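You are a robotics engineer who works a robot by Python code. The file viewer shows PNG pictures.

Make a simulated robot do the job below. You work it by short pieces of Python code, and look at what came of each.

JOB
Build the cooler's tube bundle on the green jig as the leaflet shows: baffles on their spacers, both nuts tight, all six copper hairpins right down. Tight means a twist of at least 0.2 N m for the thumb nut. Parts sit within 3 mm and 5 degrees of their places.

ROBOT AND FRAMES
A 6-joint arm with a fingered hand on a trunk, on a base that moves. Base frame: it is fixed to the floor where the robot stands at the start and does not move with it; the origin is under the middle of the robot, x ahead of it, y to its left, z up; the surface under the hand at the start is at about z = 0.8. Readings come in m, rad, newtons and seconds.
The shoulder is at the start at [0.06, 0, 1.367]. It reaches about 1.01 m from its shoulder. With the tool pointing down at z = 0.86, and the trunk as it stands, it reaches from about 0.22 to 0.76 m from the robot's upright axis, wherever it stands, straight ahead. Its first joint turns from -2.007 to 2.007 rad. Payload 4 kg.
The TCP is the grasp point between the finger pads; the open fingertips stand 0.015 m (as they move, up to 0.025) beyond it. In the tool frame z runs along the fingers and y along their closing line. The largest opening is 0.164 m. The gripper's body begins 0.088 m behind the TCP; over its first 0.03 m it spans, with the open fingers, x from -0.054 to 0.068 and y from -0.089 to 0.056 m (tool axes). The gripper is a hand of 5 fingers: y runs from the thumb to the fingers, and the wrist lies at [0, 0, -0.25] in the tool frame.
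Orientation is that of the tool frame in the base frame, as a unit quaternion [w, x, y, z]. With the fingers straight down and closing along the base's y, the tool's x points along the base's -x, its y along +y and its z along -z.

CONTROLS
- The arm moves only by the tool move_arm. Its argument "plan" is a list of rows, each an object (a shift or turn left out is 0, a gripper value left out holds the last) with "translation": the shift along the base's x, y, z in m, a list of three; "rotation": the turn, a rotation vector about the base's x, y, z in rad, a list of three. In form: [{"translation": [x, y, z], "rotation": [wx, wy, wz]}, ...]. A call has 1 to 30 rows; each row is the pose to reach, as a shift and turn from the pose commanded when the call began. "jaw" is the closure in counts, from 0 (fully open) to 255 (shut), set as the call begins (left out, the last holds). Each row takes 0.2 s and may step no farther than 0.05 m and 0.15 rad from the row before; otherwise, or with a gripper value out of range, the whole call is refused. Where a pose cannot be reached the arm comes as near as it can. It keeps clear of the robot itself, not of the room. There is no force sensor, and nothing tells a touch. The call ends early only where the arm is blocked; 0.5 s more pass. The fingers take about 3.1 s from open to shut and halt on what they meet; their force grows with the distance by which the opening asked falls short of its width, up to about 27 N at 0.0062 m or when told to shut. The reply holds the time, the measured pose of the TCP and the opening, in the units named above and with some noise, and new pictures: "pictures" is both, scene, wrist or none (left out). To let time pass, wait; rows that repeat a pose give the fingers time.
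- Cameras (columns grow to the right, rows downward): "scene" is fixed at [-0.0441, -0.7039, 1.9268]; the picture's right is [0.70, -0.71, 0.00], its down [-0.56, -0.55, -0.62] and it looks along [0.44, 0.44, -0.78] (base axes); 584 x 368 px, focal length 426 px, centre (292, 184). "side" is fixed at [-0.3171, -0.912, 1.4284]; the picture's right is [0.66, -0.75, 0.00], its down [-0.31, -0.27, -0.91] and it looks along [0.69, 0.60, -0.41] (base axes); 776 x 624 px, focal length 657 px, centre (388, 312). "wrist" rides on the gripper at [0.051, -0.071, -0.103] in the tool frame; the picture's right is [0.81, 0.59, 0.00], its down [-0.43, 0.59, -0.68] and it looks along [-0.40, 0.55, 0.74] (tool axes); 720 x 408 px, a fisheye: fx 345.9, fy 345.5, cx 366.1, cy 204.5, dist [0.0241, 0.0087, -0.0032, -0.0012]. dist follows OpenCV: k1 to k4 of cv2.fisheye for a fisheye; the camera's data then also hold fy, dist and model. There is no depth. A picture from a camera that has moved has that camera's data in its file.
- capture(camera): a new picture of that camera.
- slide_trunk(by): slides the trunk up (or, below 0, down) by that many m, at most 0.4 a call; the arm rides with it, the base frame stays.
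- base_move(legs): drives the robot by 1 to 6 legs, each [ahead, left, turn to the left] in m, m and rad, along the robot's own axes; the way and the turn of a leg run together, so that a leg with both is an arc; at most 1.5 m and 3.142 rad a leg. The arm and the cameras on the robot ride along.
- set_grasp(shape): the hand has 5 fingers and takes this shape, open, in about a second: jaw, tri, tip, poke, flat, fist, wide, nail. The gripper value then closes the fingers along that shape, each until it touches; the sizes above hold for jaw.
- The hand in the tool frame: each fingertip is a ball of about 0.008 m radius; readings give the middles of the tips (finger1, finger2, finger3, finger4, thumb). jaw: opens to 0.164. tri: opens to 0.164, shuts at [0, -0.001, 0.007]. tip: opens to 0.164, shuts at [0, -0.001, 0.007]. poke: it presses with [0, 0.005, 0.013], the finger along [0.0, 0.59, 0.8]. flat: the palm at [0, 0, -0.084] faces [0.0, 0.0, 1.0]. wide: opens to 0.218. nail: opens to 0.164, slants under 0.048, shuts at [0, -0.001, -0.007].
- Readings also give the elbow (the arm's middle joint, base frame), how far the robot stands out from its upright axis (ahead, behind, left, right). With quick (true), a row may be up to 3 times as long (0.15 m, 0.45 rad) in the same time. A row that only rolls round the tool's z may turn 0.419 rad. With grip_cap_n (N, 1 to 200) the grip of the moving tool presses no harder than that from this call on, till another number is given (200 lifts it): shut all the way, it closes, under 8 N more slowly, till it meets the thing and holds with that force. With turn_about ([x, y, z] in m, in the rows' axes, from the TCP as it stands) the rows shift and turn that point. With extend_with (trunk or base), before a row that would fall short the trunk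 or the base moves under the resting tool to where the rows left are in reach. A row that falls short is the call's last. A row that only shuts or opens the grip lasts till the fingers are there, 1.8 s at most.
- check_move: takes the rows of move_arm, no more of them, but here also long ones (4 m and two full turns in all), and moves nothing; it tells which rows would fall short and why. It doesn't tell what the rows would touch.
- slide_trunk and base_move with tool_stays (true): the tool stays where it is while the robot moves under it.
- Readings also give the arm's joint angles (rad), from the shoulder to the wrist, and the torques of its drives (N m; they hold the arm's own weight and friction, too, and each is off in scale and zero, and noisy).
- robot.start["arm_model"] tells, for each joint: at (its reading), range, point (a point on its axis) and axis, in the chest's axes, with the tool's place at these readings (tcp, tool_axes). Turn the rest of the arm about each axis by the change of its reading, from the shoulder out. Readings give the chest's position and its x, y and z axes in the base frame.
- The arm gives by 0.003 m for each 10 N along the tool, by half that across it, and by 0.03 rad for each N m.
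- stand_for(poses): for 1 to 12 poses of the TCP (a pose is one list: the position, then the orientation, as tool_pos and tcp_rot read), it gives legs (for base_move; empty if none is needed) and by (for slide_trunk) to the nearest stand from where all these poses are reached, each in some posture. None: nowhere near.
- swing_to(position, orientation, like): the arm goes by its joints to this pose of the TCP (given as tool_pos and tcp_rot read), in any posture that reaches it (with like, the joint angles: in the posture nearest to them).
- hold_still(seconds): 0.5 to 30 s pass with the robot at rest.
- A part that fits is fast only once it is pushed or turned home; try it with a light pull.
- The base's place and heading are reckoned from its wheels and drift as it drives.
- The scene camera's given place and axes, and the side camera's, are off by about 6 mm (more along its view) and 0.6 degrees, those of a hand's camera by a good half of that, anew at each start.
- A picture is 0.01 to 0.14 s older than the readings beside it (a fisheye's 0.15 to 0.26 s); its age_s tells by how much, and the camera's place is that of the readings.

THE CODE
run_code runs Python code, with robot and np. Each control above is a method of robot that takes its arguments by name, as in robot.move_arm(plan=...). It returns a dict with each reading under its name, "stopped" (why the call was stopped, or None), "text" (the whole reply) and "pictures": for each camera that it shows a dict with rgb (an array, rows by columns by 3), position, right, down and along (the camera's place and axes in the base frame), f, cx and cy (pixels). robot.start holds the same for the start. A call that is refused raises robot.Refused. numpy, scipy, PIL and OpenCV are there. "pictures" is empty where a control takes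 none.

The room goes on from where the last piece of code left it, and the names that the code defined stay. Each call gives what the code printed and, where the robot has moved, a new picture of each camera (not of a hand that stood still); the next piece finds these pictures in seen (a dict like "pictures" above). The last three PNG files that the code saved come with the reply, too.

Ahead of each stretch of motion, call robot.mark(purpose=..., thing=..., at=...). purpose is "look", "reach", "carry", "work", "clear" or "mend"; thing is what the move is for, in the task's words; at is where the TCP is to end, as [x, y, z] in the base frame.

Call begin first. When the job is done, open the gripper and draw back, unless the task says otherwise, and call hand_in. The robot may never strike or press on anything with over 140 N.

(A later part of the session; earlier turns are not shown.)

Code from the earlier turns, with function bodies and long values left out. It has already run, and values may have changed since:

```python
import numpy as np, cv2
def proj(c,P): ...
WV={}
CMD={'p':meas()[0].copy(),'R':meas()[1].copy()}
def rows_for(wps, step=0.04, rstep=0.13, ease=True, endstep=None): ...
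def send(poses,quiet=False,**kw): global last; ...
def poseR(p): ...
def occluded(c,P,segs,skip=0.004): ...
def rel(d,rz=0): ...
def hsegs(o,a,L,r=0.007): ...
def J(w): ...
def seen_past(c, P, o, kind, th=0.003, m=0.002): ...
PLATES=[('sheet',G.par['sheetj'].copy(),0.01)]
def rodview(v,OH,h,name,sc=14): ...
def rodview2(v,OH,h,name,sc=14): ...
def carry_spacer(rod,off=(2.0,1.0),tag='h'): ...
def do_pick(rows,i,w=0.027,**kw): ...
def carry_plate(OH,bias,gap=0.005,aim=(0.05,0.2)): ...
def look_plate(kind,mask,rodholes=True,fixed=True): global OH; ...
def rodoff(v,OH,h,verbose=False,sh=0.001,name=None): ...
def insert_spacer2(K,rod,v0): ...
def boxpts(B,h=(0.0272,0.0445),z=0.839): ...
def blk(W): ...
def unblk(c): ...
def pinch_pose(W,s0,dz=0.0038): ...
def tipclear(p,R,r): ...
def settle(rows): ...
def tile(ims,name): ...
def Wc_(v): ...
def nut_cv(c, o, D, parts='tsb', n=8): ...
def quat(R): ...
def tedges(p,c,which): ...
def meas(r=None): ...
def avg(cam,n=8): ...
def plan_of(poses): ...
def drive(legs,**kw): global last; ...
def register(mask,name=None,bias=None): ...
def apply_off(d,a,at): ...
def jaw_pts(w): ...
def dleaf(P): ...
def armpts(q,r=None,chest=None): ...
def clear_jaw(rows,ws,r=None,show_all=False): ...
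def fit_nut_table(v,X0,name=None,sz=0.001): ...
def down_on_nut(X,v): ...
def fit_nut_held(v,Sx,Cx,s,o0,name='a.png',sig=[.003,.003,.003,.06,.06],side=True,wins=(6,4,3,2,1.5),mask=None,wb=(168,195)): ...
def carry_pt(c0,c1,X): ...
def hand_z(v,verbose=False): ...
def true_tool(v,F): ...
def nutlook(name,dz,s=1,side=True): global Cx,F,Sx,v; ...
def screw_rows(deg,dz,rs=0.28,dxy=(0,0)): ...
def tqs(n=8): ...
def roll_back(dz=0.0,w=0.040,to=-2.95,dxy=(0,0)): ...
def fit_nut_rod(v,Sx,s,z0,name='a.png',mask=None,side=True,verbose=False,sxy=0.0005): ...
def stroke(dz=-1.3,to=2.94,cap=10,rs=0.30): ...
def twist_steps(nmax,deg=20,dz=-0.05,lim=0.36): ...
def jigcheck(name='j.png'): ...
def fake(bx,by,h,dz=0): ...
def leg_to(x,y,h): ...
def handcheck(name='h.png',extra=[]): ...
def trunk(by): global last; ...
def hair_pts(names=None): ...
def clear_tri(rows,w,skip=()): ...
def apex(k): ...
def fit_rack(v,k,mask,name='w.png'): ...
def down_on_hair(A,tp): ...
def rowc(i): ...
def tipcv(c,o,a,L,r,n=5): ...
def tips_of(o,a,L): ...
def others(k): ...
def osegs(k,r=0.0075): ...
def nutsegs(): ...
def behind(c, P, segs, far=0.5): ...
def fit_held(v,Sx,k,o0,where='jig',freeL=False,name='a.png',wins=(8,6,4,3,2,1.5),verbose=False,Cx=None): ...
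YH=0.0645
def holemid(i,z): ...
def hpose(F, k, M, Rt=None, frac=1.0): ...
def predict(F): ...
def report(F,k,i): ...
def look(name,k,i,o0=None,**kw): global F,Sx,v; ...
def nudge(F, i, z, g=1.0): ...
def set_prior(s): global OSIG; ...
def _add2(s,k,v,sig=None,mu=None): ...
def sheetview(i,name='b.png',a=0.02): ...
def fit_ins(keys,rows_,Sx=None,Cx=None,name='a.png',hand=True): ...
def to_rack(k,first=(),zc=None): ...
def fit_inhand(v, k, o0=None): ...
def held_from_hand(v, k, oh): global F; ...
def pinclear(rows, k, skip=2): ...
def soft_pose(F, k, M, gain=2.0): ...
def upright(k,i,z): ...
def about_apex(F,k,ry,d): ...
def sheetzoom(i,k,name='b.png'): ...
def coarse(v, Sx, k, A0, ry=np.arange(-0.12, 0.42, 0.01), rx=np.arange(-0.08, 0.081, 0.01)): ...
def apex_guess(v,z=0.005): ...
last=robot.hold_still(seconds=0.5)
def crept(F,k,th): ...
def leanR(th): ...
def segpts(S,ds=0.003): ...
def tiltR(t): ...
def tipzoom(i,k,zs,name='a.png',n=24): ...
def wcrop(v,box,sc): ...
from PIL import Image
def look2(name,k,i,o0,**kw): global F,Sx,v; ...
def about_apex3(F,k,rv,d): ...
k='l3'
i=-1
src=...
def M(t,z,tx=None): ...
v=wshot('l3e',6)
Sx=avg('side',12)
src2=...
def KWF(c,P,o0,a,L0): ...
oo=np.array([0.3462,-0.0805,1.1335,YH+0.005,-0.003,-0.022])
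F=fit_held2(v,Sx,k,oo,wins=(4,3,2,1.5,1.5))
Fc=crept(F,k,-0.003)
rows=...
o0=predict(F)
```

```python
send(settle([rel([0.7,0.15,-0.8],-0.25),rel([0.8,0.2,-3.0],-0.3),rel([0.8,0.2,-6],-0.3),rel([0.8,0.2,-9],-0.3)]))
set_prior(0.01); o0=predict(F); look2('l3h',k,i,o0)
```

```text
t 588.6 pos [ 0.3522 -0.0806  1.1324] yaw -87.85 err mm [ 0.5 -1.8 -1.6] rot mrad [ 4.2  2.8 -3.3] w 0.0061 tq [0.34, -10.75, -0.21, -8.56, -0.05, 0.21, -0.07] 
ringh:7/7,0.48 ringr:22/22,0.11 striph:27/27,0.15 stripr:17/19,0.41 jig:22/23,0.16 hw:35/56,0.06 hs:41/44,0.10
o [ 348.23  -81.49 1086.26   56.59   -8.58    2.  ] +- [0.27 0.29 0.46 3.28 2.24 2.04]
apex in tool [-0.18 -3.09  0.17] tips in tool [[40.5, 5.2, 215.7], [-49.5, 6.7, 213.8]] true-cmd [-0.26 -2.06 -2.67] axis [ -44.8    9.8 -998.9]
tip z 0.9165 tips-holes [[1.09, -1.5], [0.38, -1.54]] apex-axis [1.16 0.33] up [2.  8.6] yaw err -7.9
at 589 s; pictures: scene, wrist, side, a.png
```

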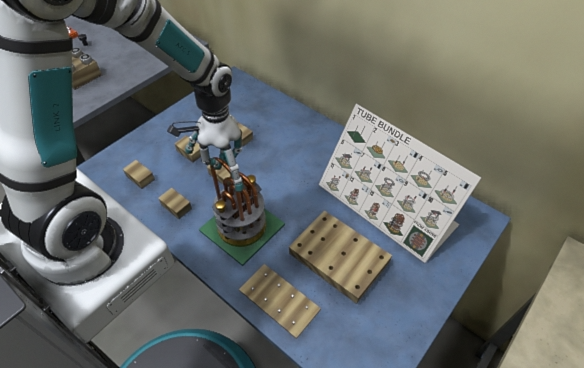

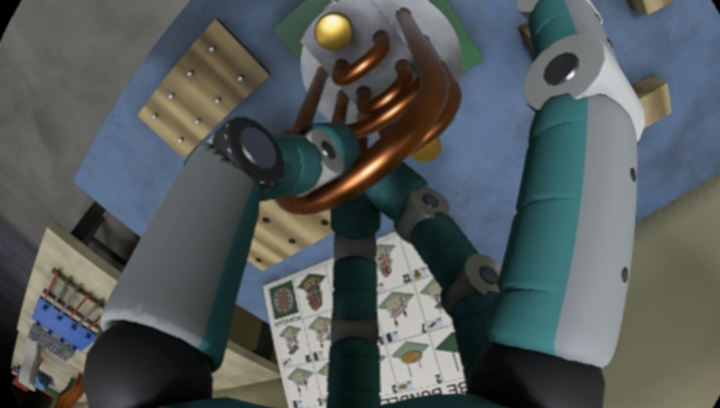

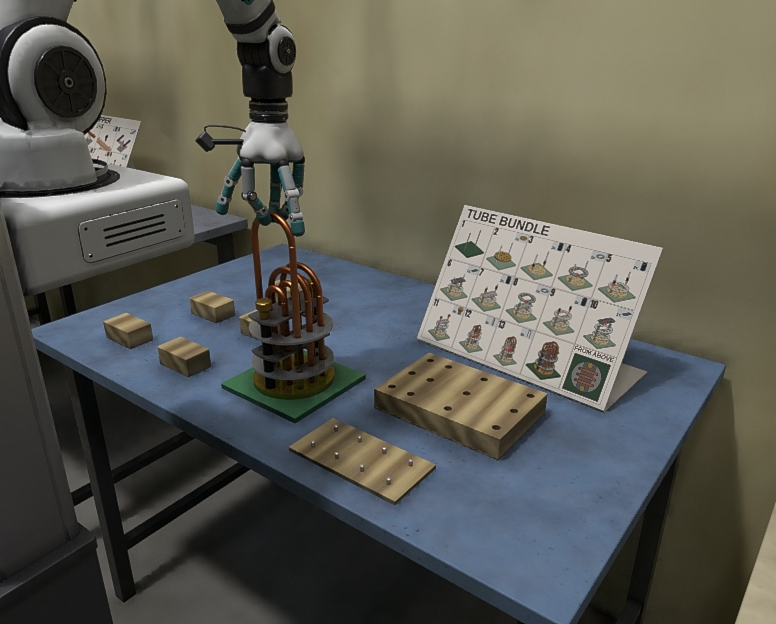

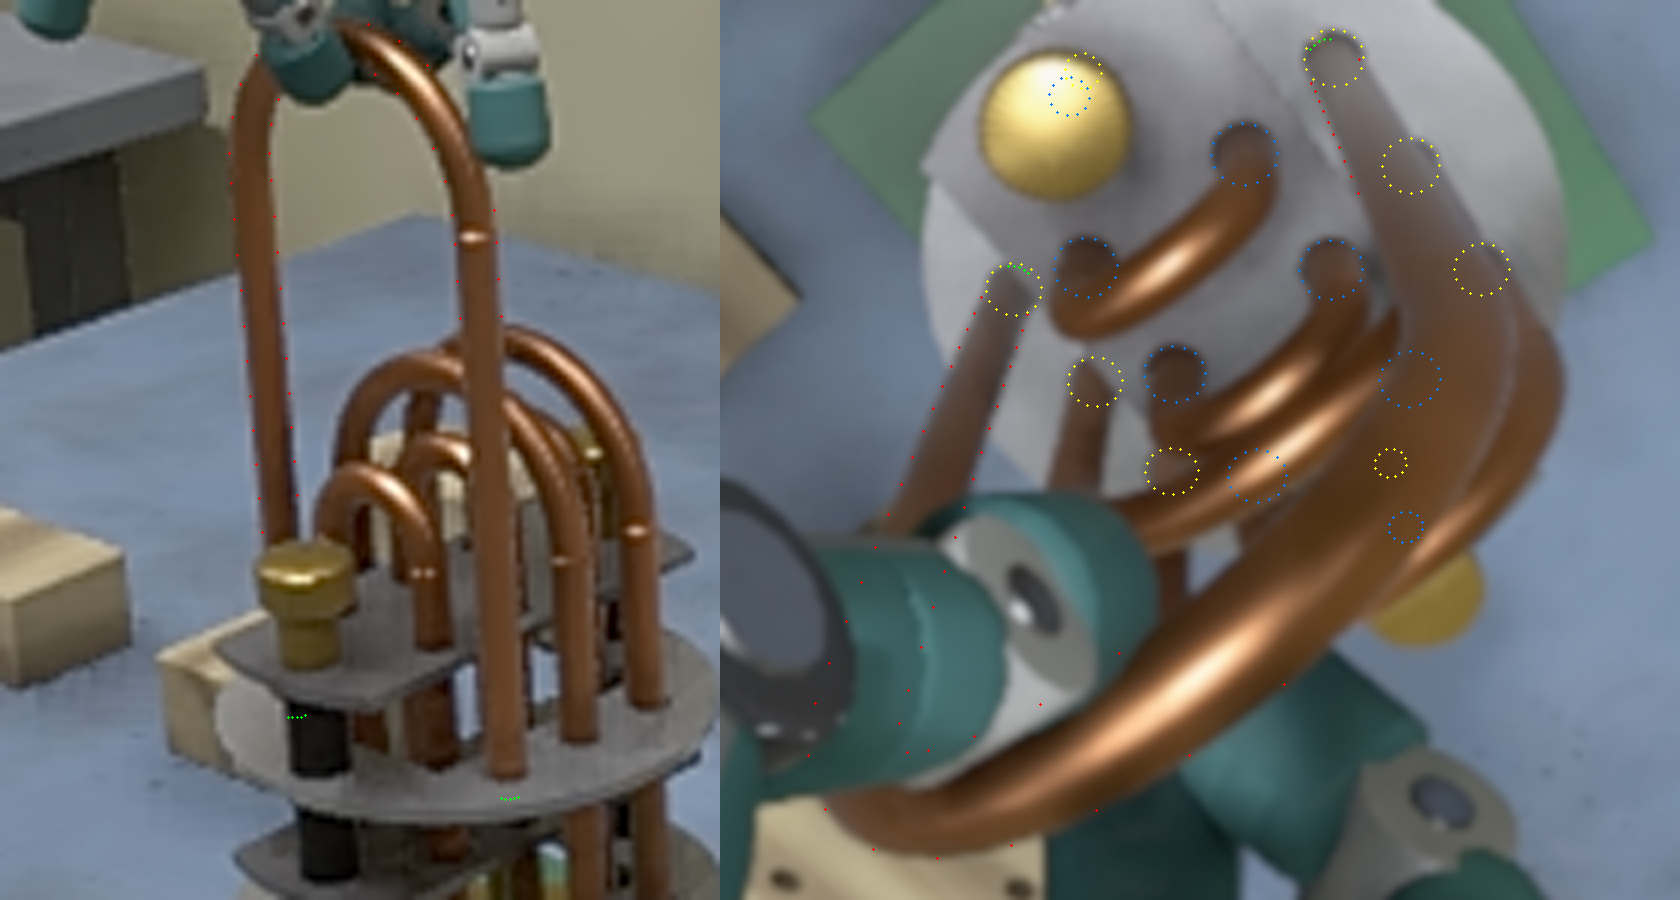

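```python
rows=settle(rows_for([about_apex3(F,k,[4,0,4],[-0.7,-0.1,-58.5])],step=0.011,rstep=0.015))
send(rows)
set_prior(0.008); look2('l3i',k,i,upright(k,i,0.858)); tipzoom(i,k,0.8546,'b.png')
```

```text
t 590.9 pos [ 0.3526 -0.0794  1.0731] yaw -87.29 err mm [ 1.6 -0.5 -2.4] rot mrad [ 6.1 -0.2  2.6] w 0.0062 tq [-0.2, -11.69, -0.4, -7.54, -0.01, 0.18, -0.07] 
ringh:4/4,0.63 ringr:20/23,0.20 striph:27/29,0.16 stripr:24/26,0.38 jig:24/24,0.30 hw:21/38,0.11 hs:21/24,0.11
o [ 347.81  -81.32 1028.69   61.63   -7.05    3.76] +- [0.25 0.28 0.48 5.11 4.1  3.55]
apex in tool [-0.4  -2.68  0.57] tips in tool [[39.8, 4.6, 216.2], [-50.2, 5.8, 214.1]] true-cmd [-0.31 -1.64 -1.31] axis [ -41.4   13.5 -999.1]
tip z 0.8589 tips-holes [[0.14, -1.07], [-0.12, -1.09]] apex-axis [0.82 0.43] up [3.8 7. ] yaw err -2.9
at 591 s; pictures: scene, wrist, side, a.png, b.png
```

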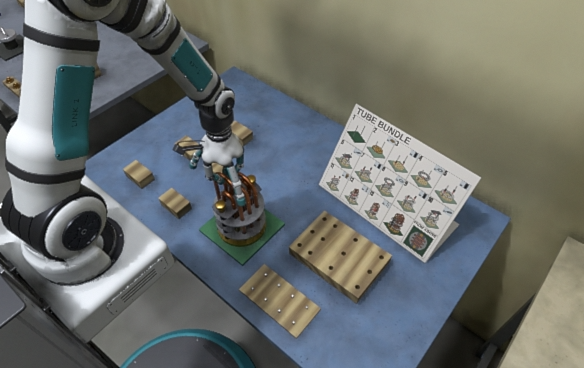

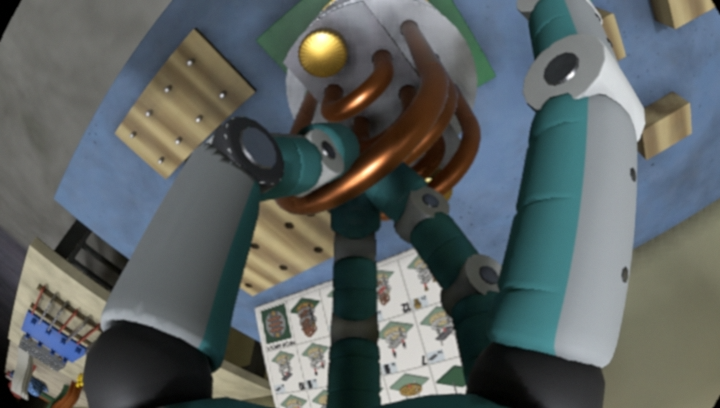

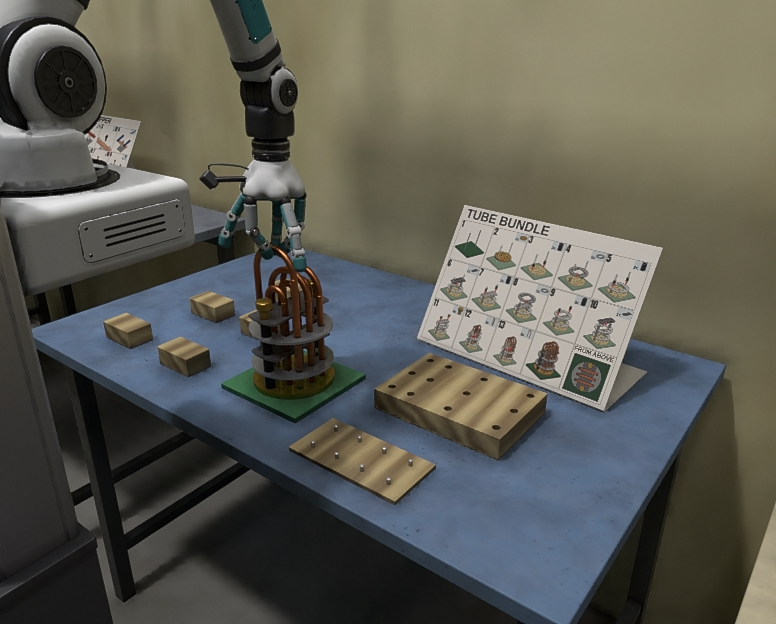

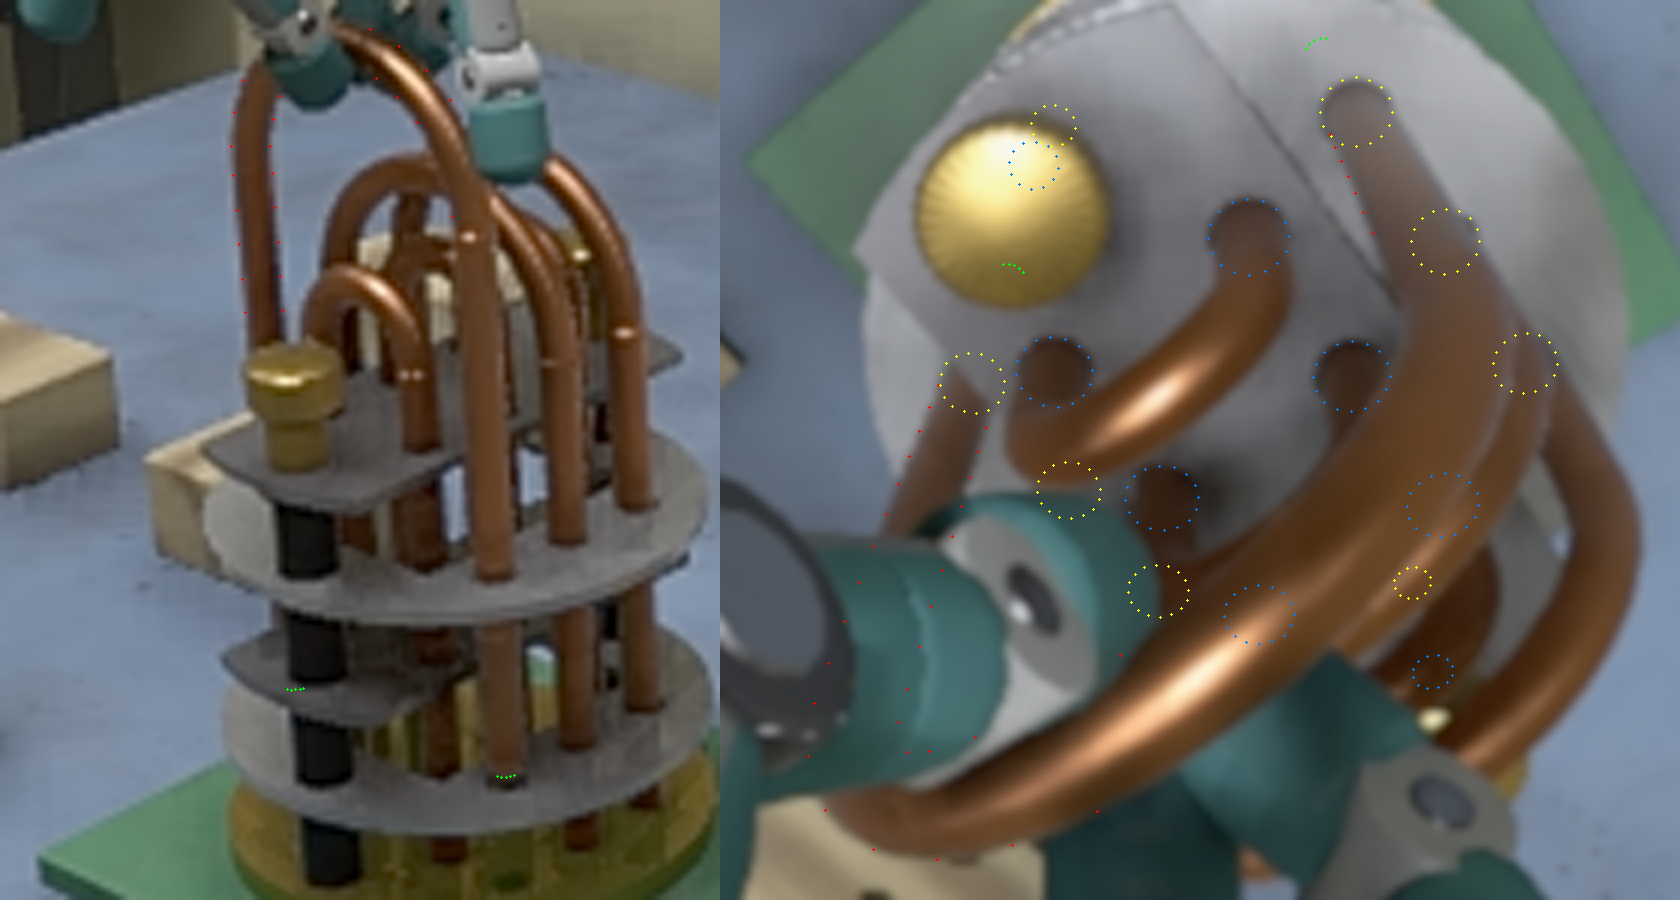

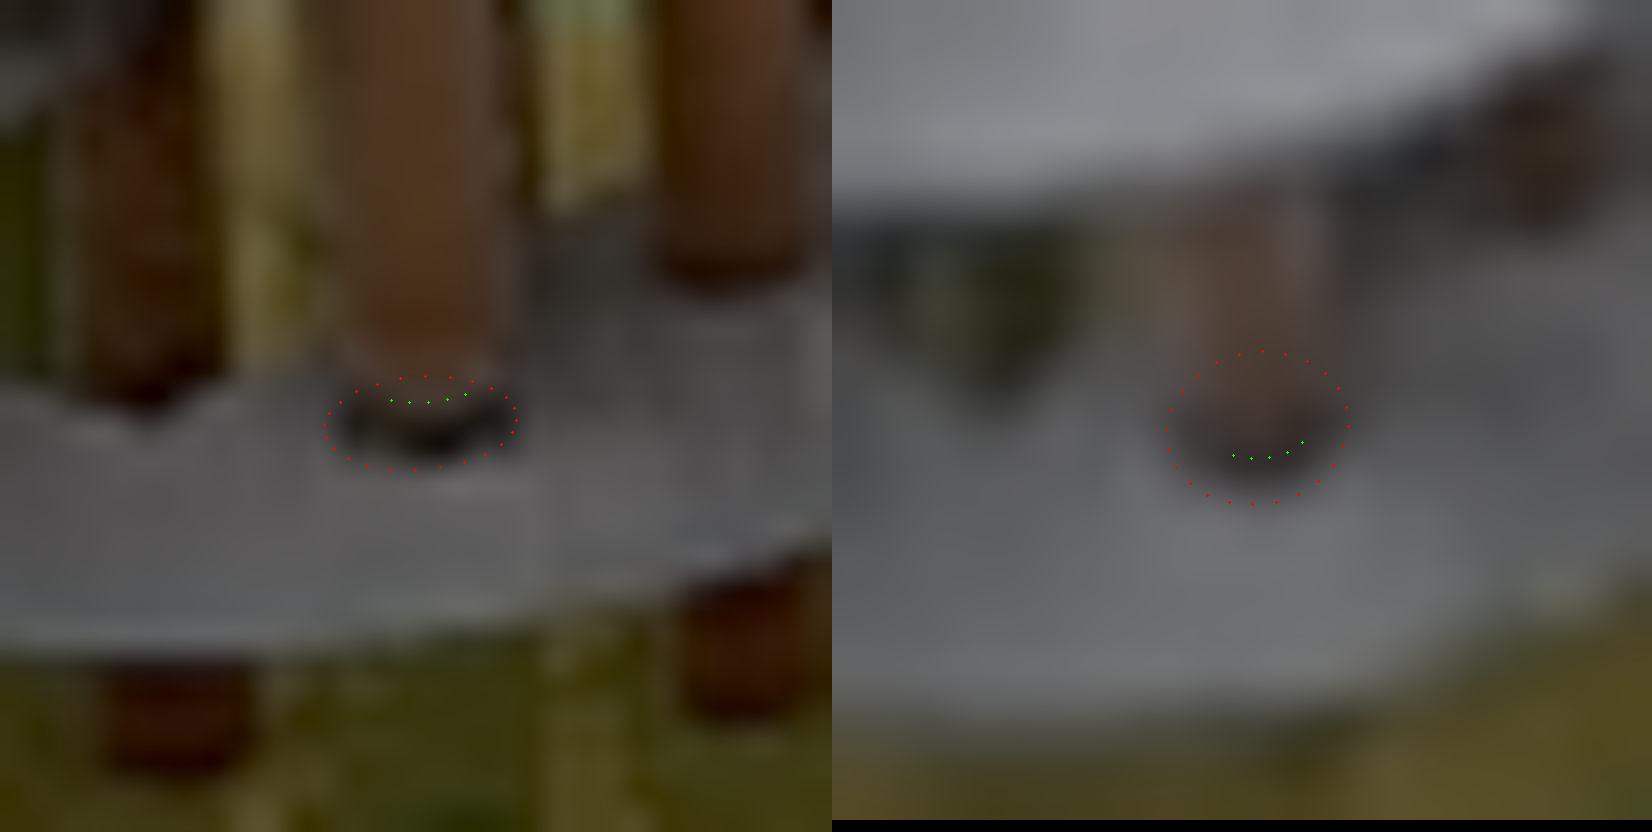

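```python
rows=settle([rel([0,0.15,-1.8]),rel([0,0.2,-4.5]),rel([0,0.2,-7.5]),rel([-0.1,0.2,-12]),rel([-0.2,0.15,-19]),rel([-0.3,0.1,-26]),rel([-0.3,0.1,-31.5]),rel([-0.3,0.1,-35])])
send(rows); print(last['fingertips'])
set_prior(0.006); look('l3j',k,i,o0=upright(k,i,0.8245)); tipzoom(i,k,0.8205,'b.png')
```

```text
t 593.4 pos [ 0.352  -0.0799  1.0389] yaw -87.29 err mm [ 1.3 -1.1 -1.6] rot mrad [ 6.1 -0.2  2.6] w 0.0066 tq [-0.49, -11.97, 0.02, -6.35, 0.02, 0.13, -0.06] 
[[0.0888, -0.0281, 0.0045], [0.0049, 0.0051, 0.0056], [-0.0046, 0.0043, 0.0035], [-0.0889, -0.0289, 0.0051], [-0.0001, -0.0094, 0.0049]]
stripr:3/5,0.93 ringh:4/4,0.60 ringr:29/34,0.38 striph:18/19,0.13 stripr:23/26,0.32 jig:25/25,0.20 hw:11/28,0.08 hs:12/13,0.35 ts:5/5,0.14
o [347.31 -80.7  995.95  55.78  -3.86   1.99] +- [0.24 0.21 0.38 4.89 3.84 4.31]
apex in tool [-0.66 -2.94 -0.93] tips in tool [[40.2, 5.7, 214.5], [-49.7, 6.5, 212.8]] true-cmd [-0.4  -0.98 -0.57] axis [ -44.8   13.2 -998.9]
tip z 0.8261 tips-holes [[0.2, 0.1], [-0.58, 0.06]] apex-axis [0.24 0.91] up [2.  3.9] yaw err -8.7
at 594 s; pictures: scene, wrist, side, a.png, b.png
```

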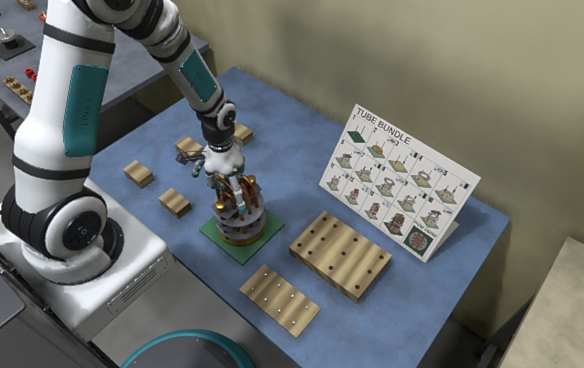

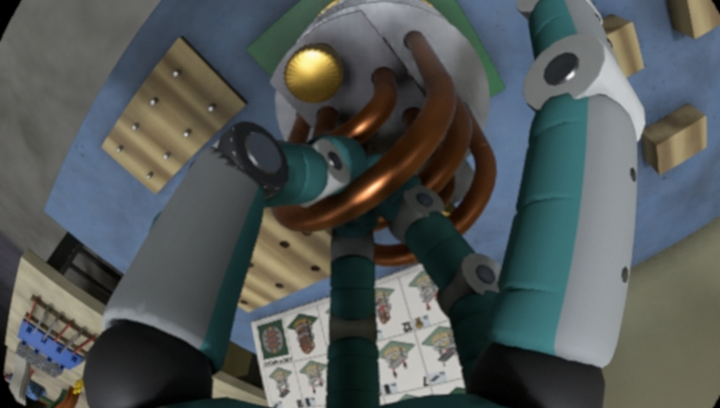

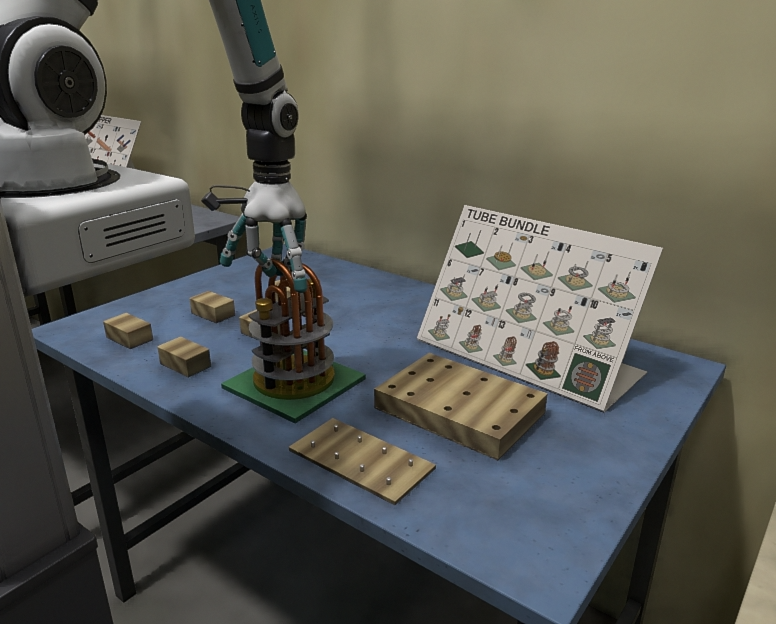

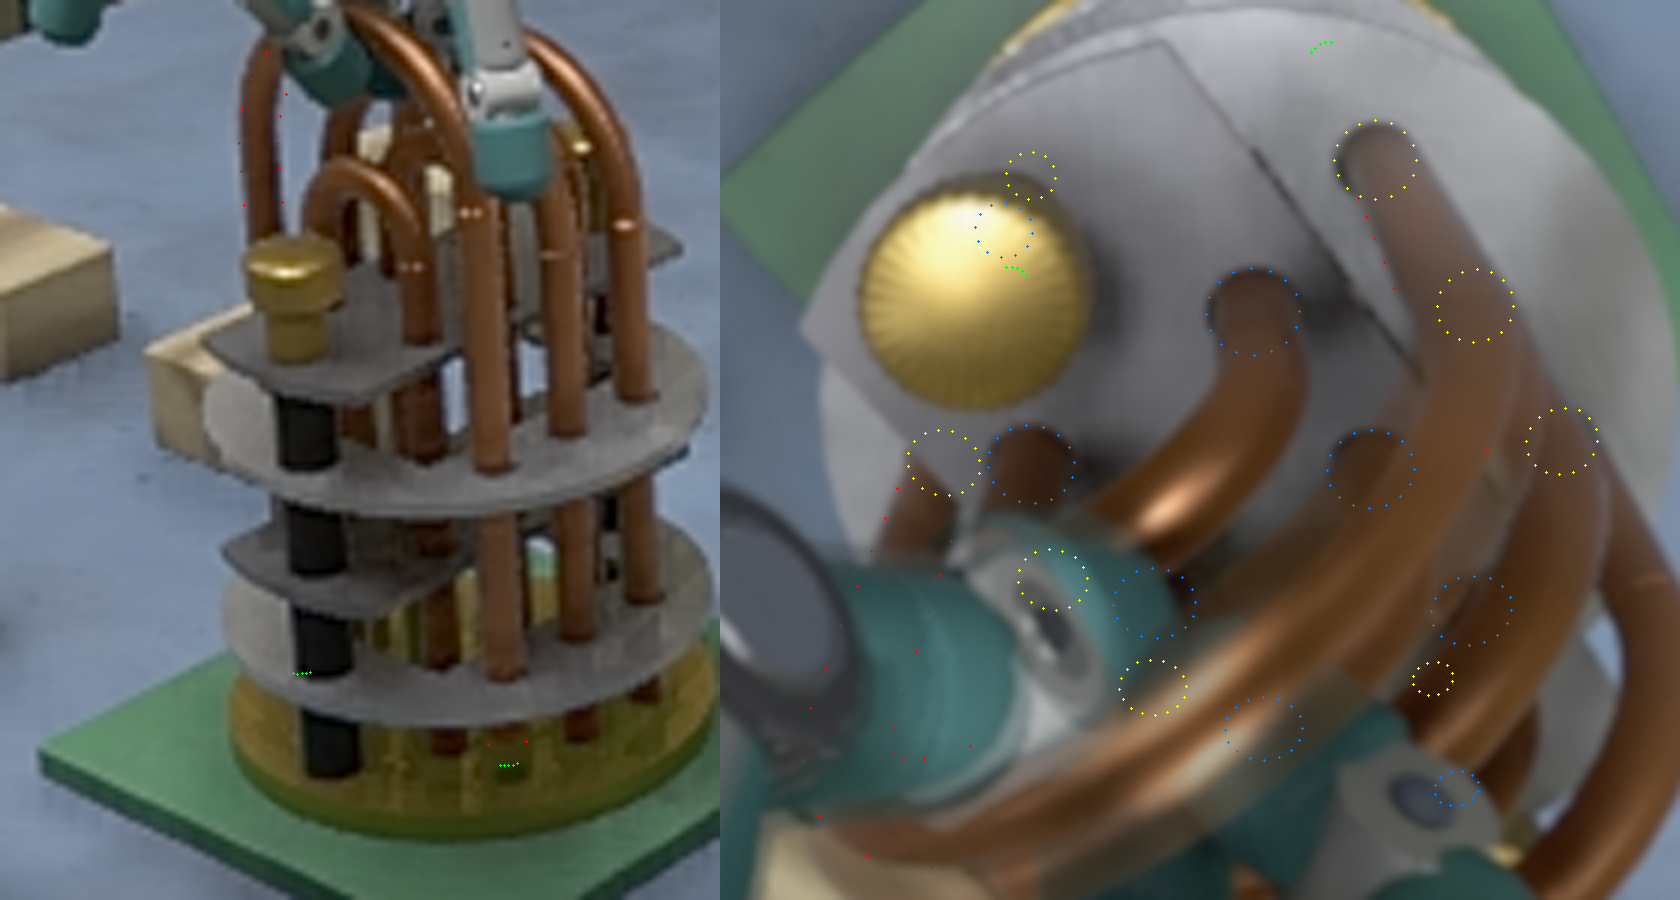

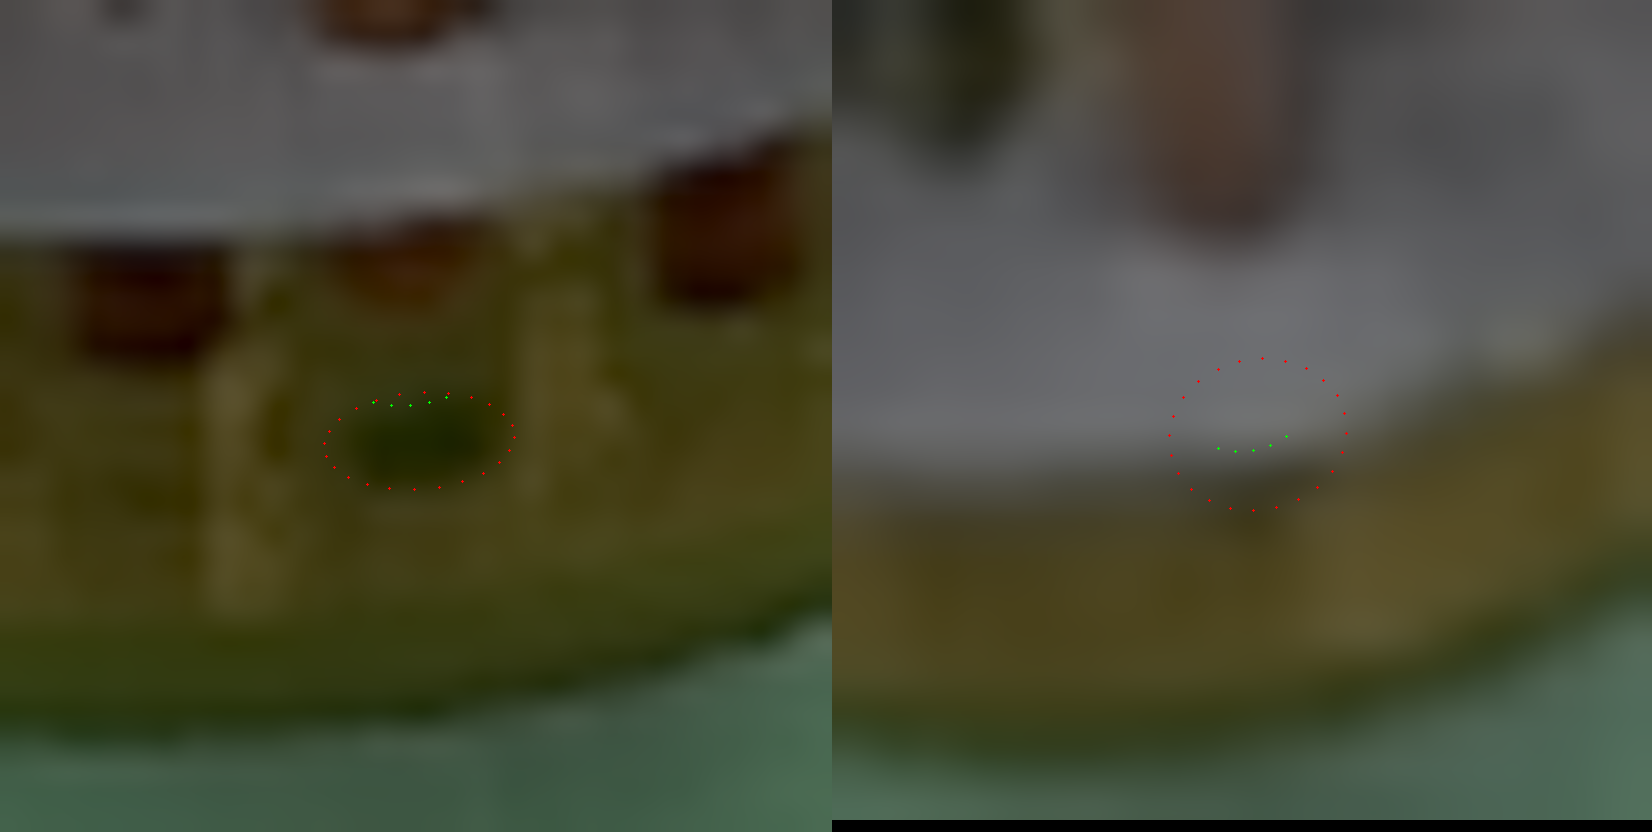

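```python
send(settle([rel([-0.5,-0.1,-3]),rel([-1.0,-0.2,-6.5]),rel([-1.2,-0.2,-9.5])])); print(last['fingertips'])
set_prior(0.006); look('l3k',k,i,o0=upright(k,i,0.8235)); tipzoom(i,k,0.8205,'b.png')
```

```text
t 595.3 pos [ 0.3514 -0.0804  1.0291] yaw -87.29 err mm [ 1.9 -1.4 -1.9] rot mrad [ 6.1 -0.2  2.6] w 0.0055 tq [0.06, -12.65, -0.27, -5.48, 0.02, 0.25, -0.14] 
[[0.0903, -0.0283, 0.0045], [0.0048, 0.0028, 0.0051], [-0.0046, 0.0029, 0.0043], [-0.0889, -0.0289, 0.0051], [0.0003, -0.0051, 0.0029]]
stripr:5/5,1.03 ringh:4/4,0.51 ringr:29/33,0.22 striph:17/20,0.31 stripr:21/25,0.33 jig:25/25,0.33 hw:11/27,0.08 hs:14/15,0.10 ts:5/5,0.11
o [348.03 -80.68 994.46  83.    -2.     3.82] +- [0.3  0.2  0.38 4.78 3.75 3.31]
apex in tool [ 0.02 -0.88 -9.39] tips in tool [[41.3, 5.5, 206.1], [-48.6, 8.7, 204.4]] true-cmd [-0.77 -1.5  -0.93] axis [ -41.8   13.4 -999. ]
tip z 0.8246 tips-holes [[-0.61, 0.36], [1.05, 0.48]] apex-axis [1.04 0.85] up [3.8 2. ] yaw err 18.5
at 596 s; pictures: scene, wrist, side, a.png, b.png
```

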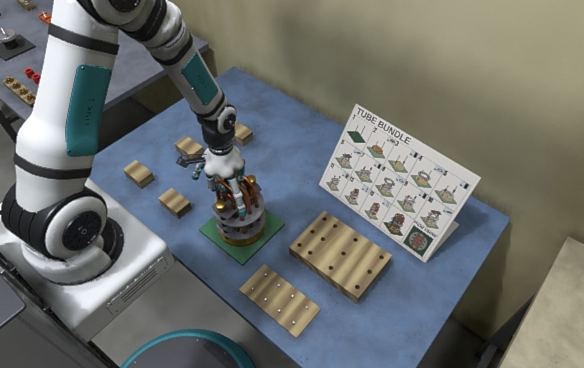

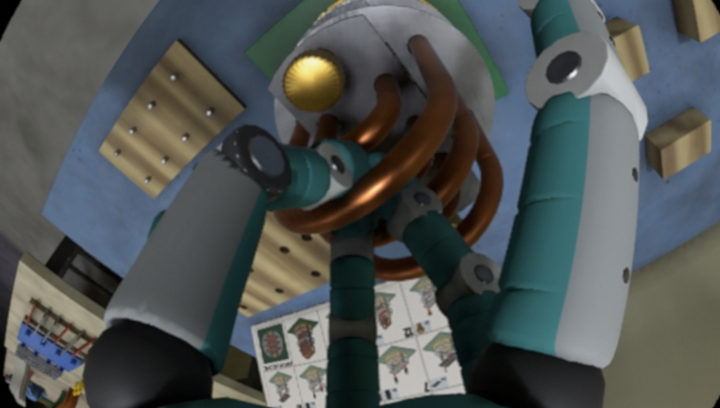

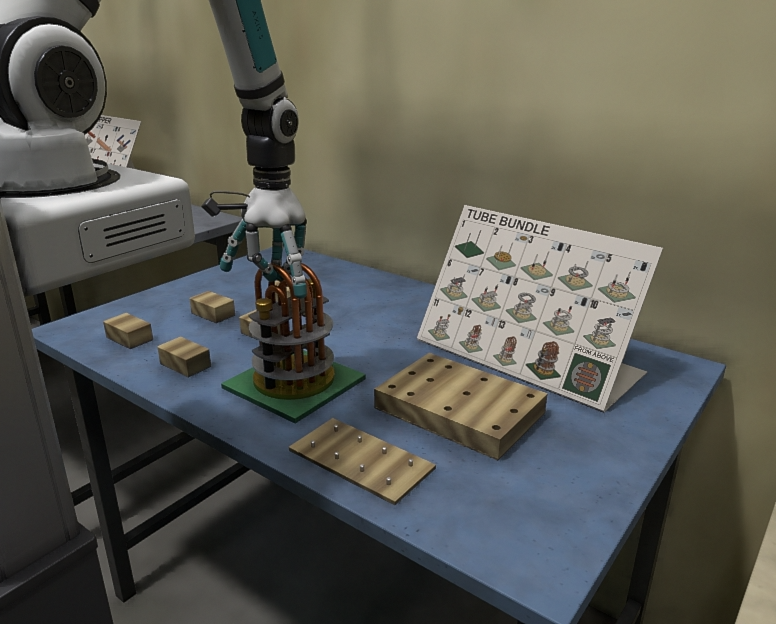

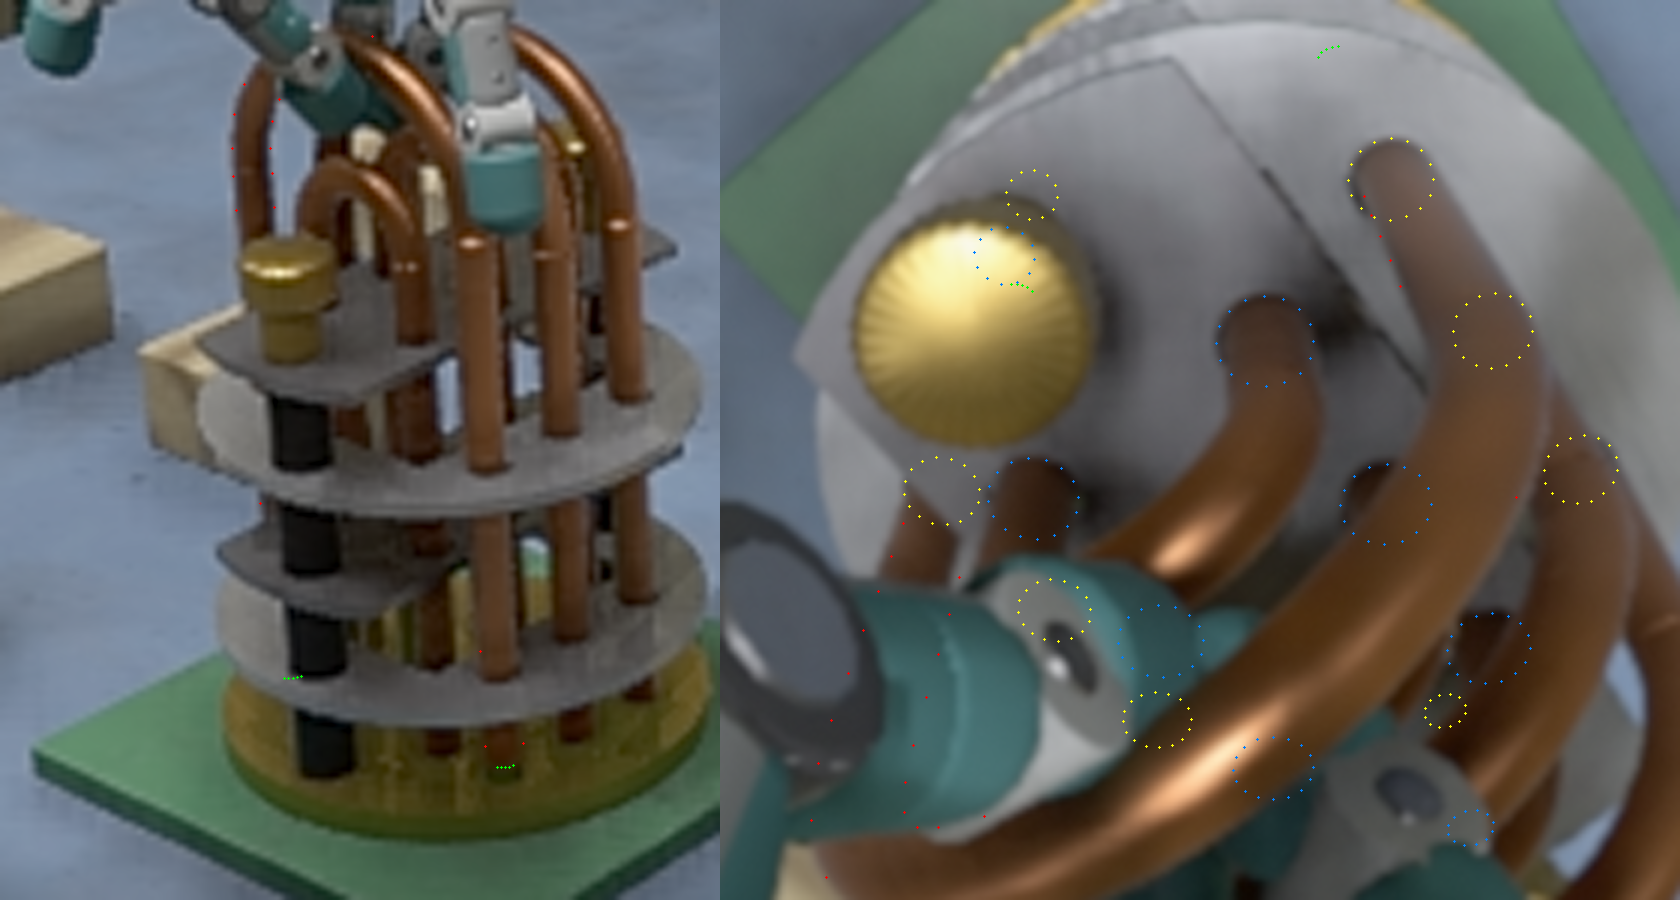

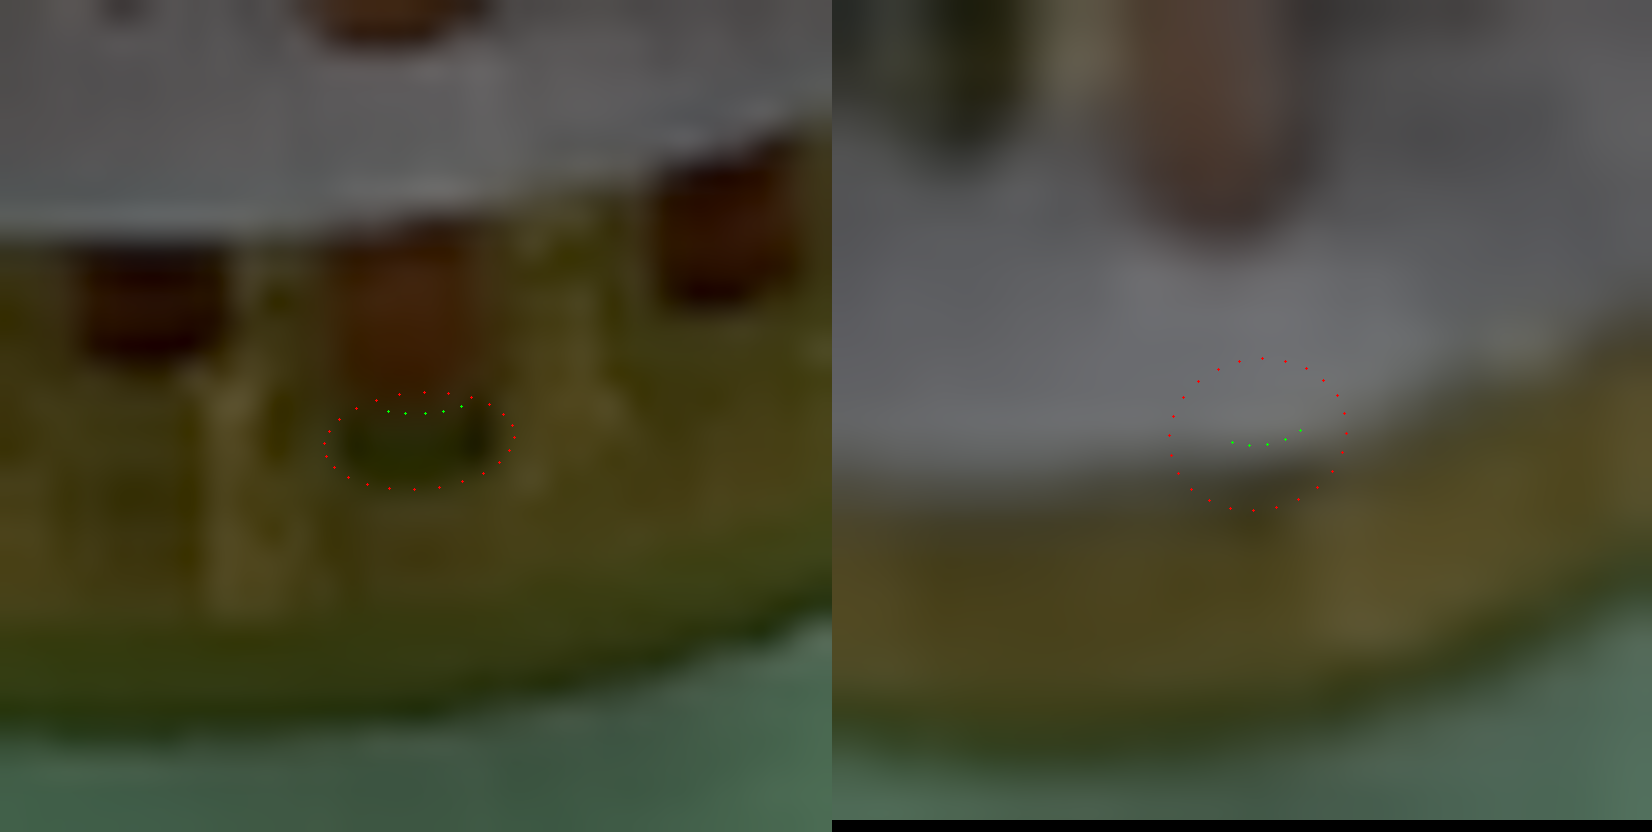

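```python
send([rel([-0.5,0,0]),rel([-0.9,0,0.3]),rel([-0.9,0,0.8])],jaw=J(0.014)); print(last['fingertips'])
set_prior(0.006); look('l3l',k,i,o0=upright(k,i,0.8125)); tipzoom(i,k,0.8205,'b.png')
```

```text
t 596.8 pos [ 0.351  -0.0808  1.0294] yaw -87.29 err mm [ 2.4 -1.8 -2.4] rot mrad [ 7.5 -1.6  2.5] w 0.014 tq [0.58, -12.57, -0.75, -5.45, 0.04, 0.25, -0.05] 
[[0.1109, -0.0369, -0.0093], [0.0085, 0.012, 0.0076], [-0.0086, 0.0115, 0.0061], [-0.1115, -0.0364, -0.0089], [0.0004, -0.0147, 0.0077]]
stripr:5/5,1.33 ringh:4/4,0.35 ringr:29/33,0.25 striph:16/19,0.63 stripr:19/25,0.43 jig:25/25,0.19 hw:9/25,0.12 hs:13/13,0.11
o [346.9  -81.72 981.4   75.77  -1.7    0.39] +- [0.39 0.21 0.58 6.48 4.48 3.88]
apex in tool [-0.99 -1.19  4.34] tips in tool [[40.3, 6.7, 219.7], [-49.7, 9.4, 218.1]] true-cmd [-0.32 -1.72 -1.07] axis [ -44.2   13.6 -998.9]
tip z 0.8116 tips-holes [[-0.83, -0.61], [0.18, -0.54]] apex-axis [-0.24 -0.21] up [0.4 1.7] yaw err 11.3
at 597 s; pictures: scene, wrist, side, a.png, b.png
```

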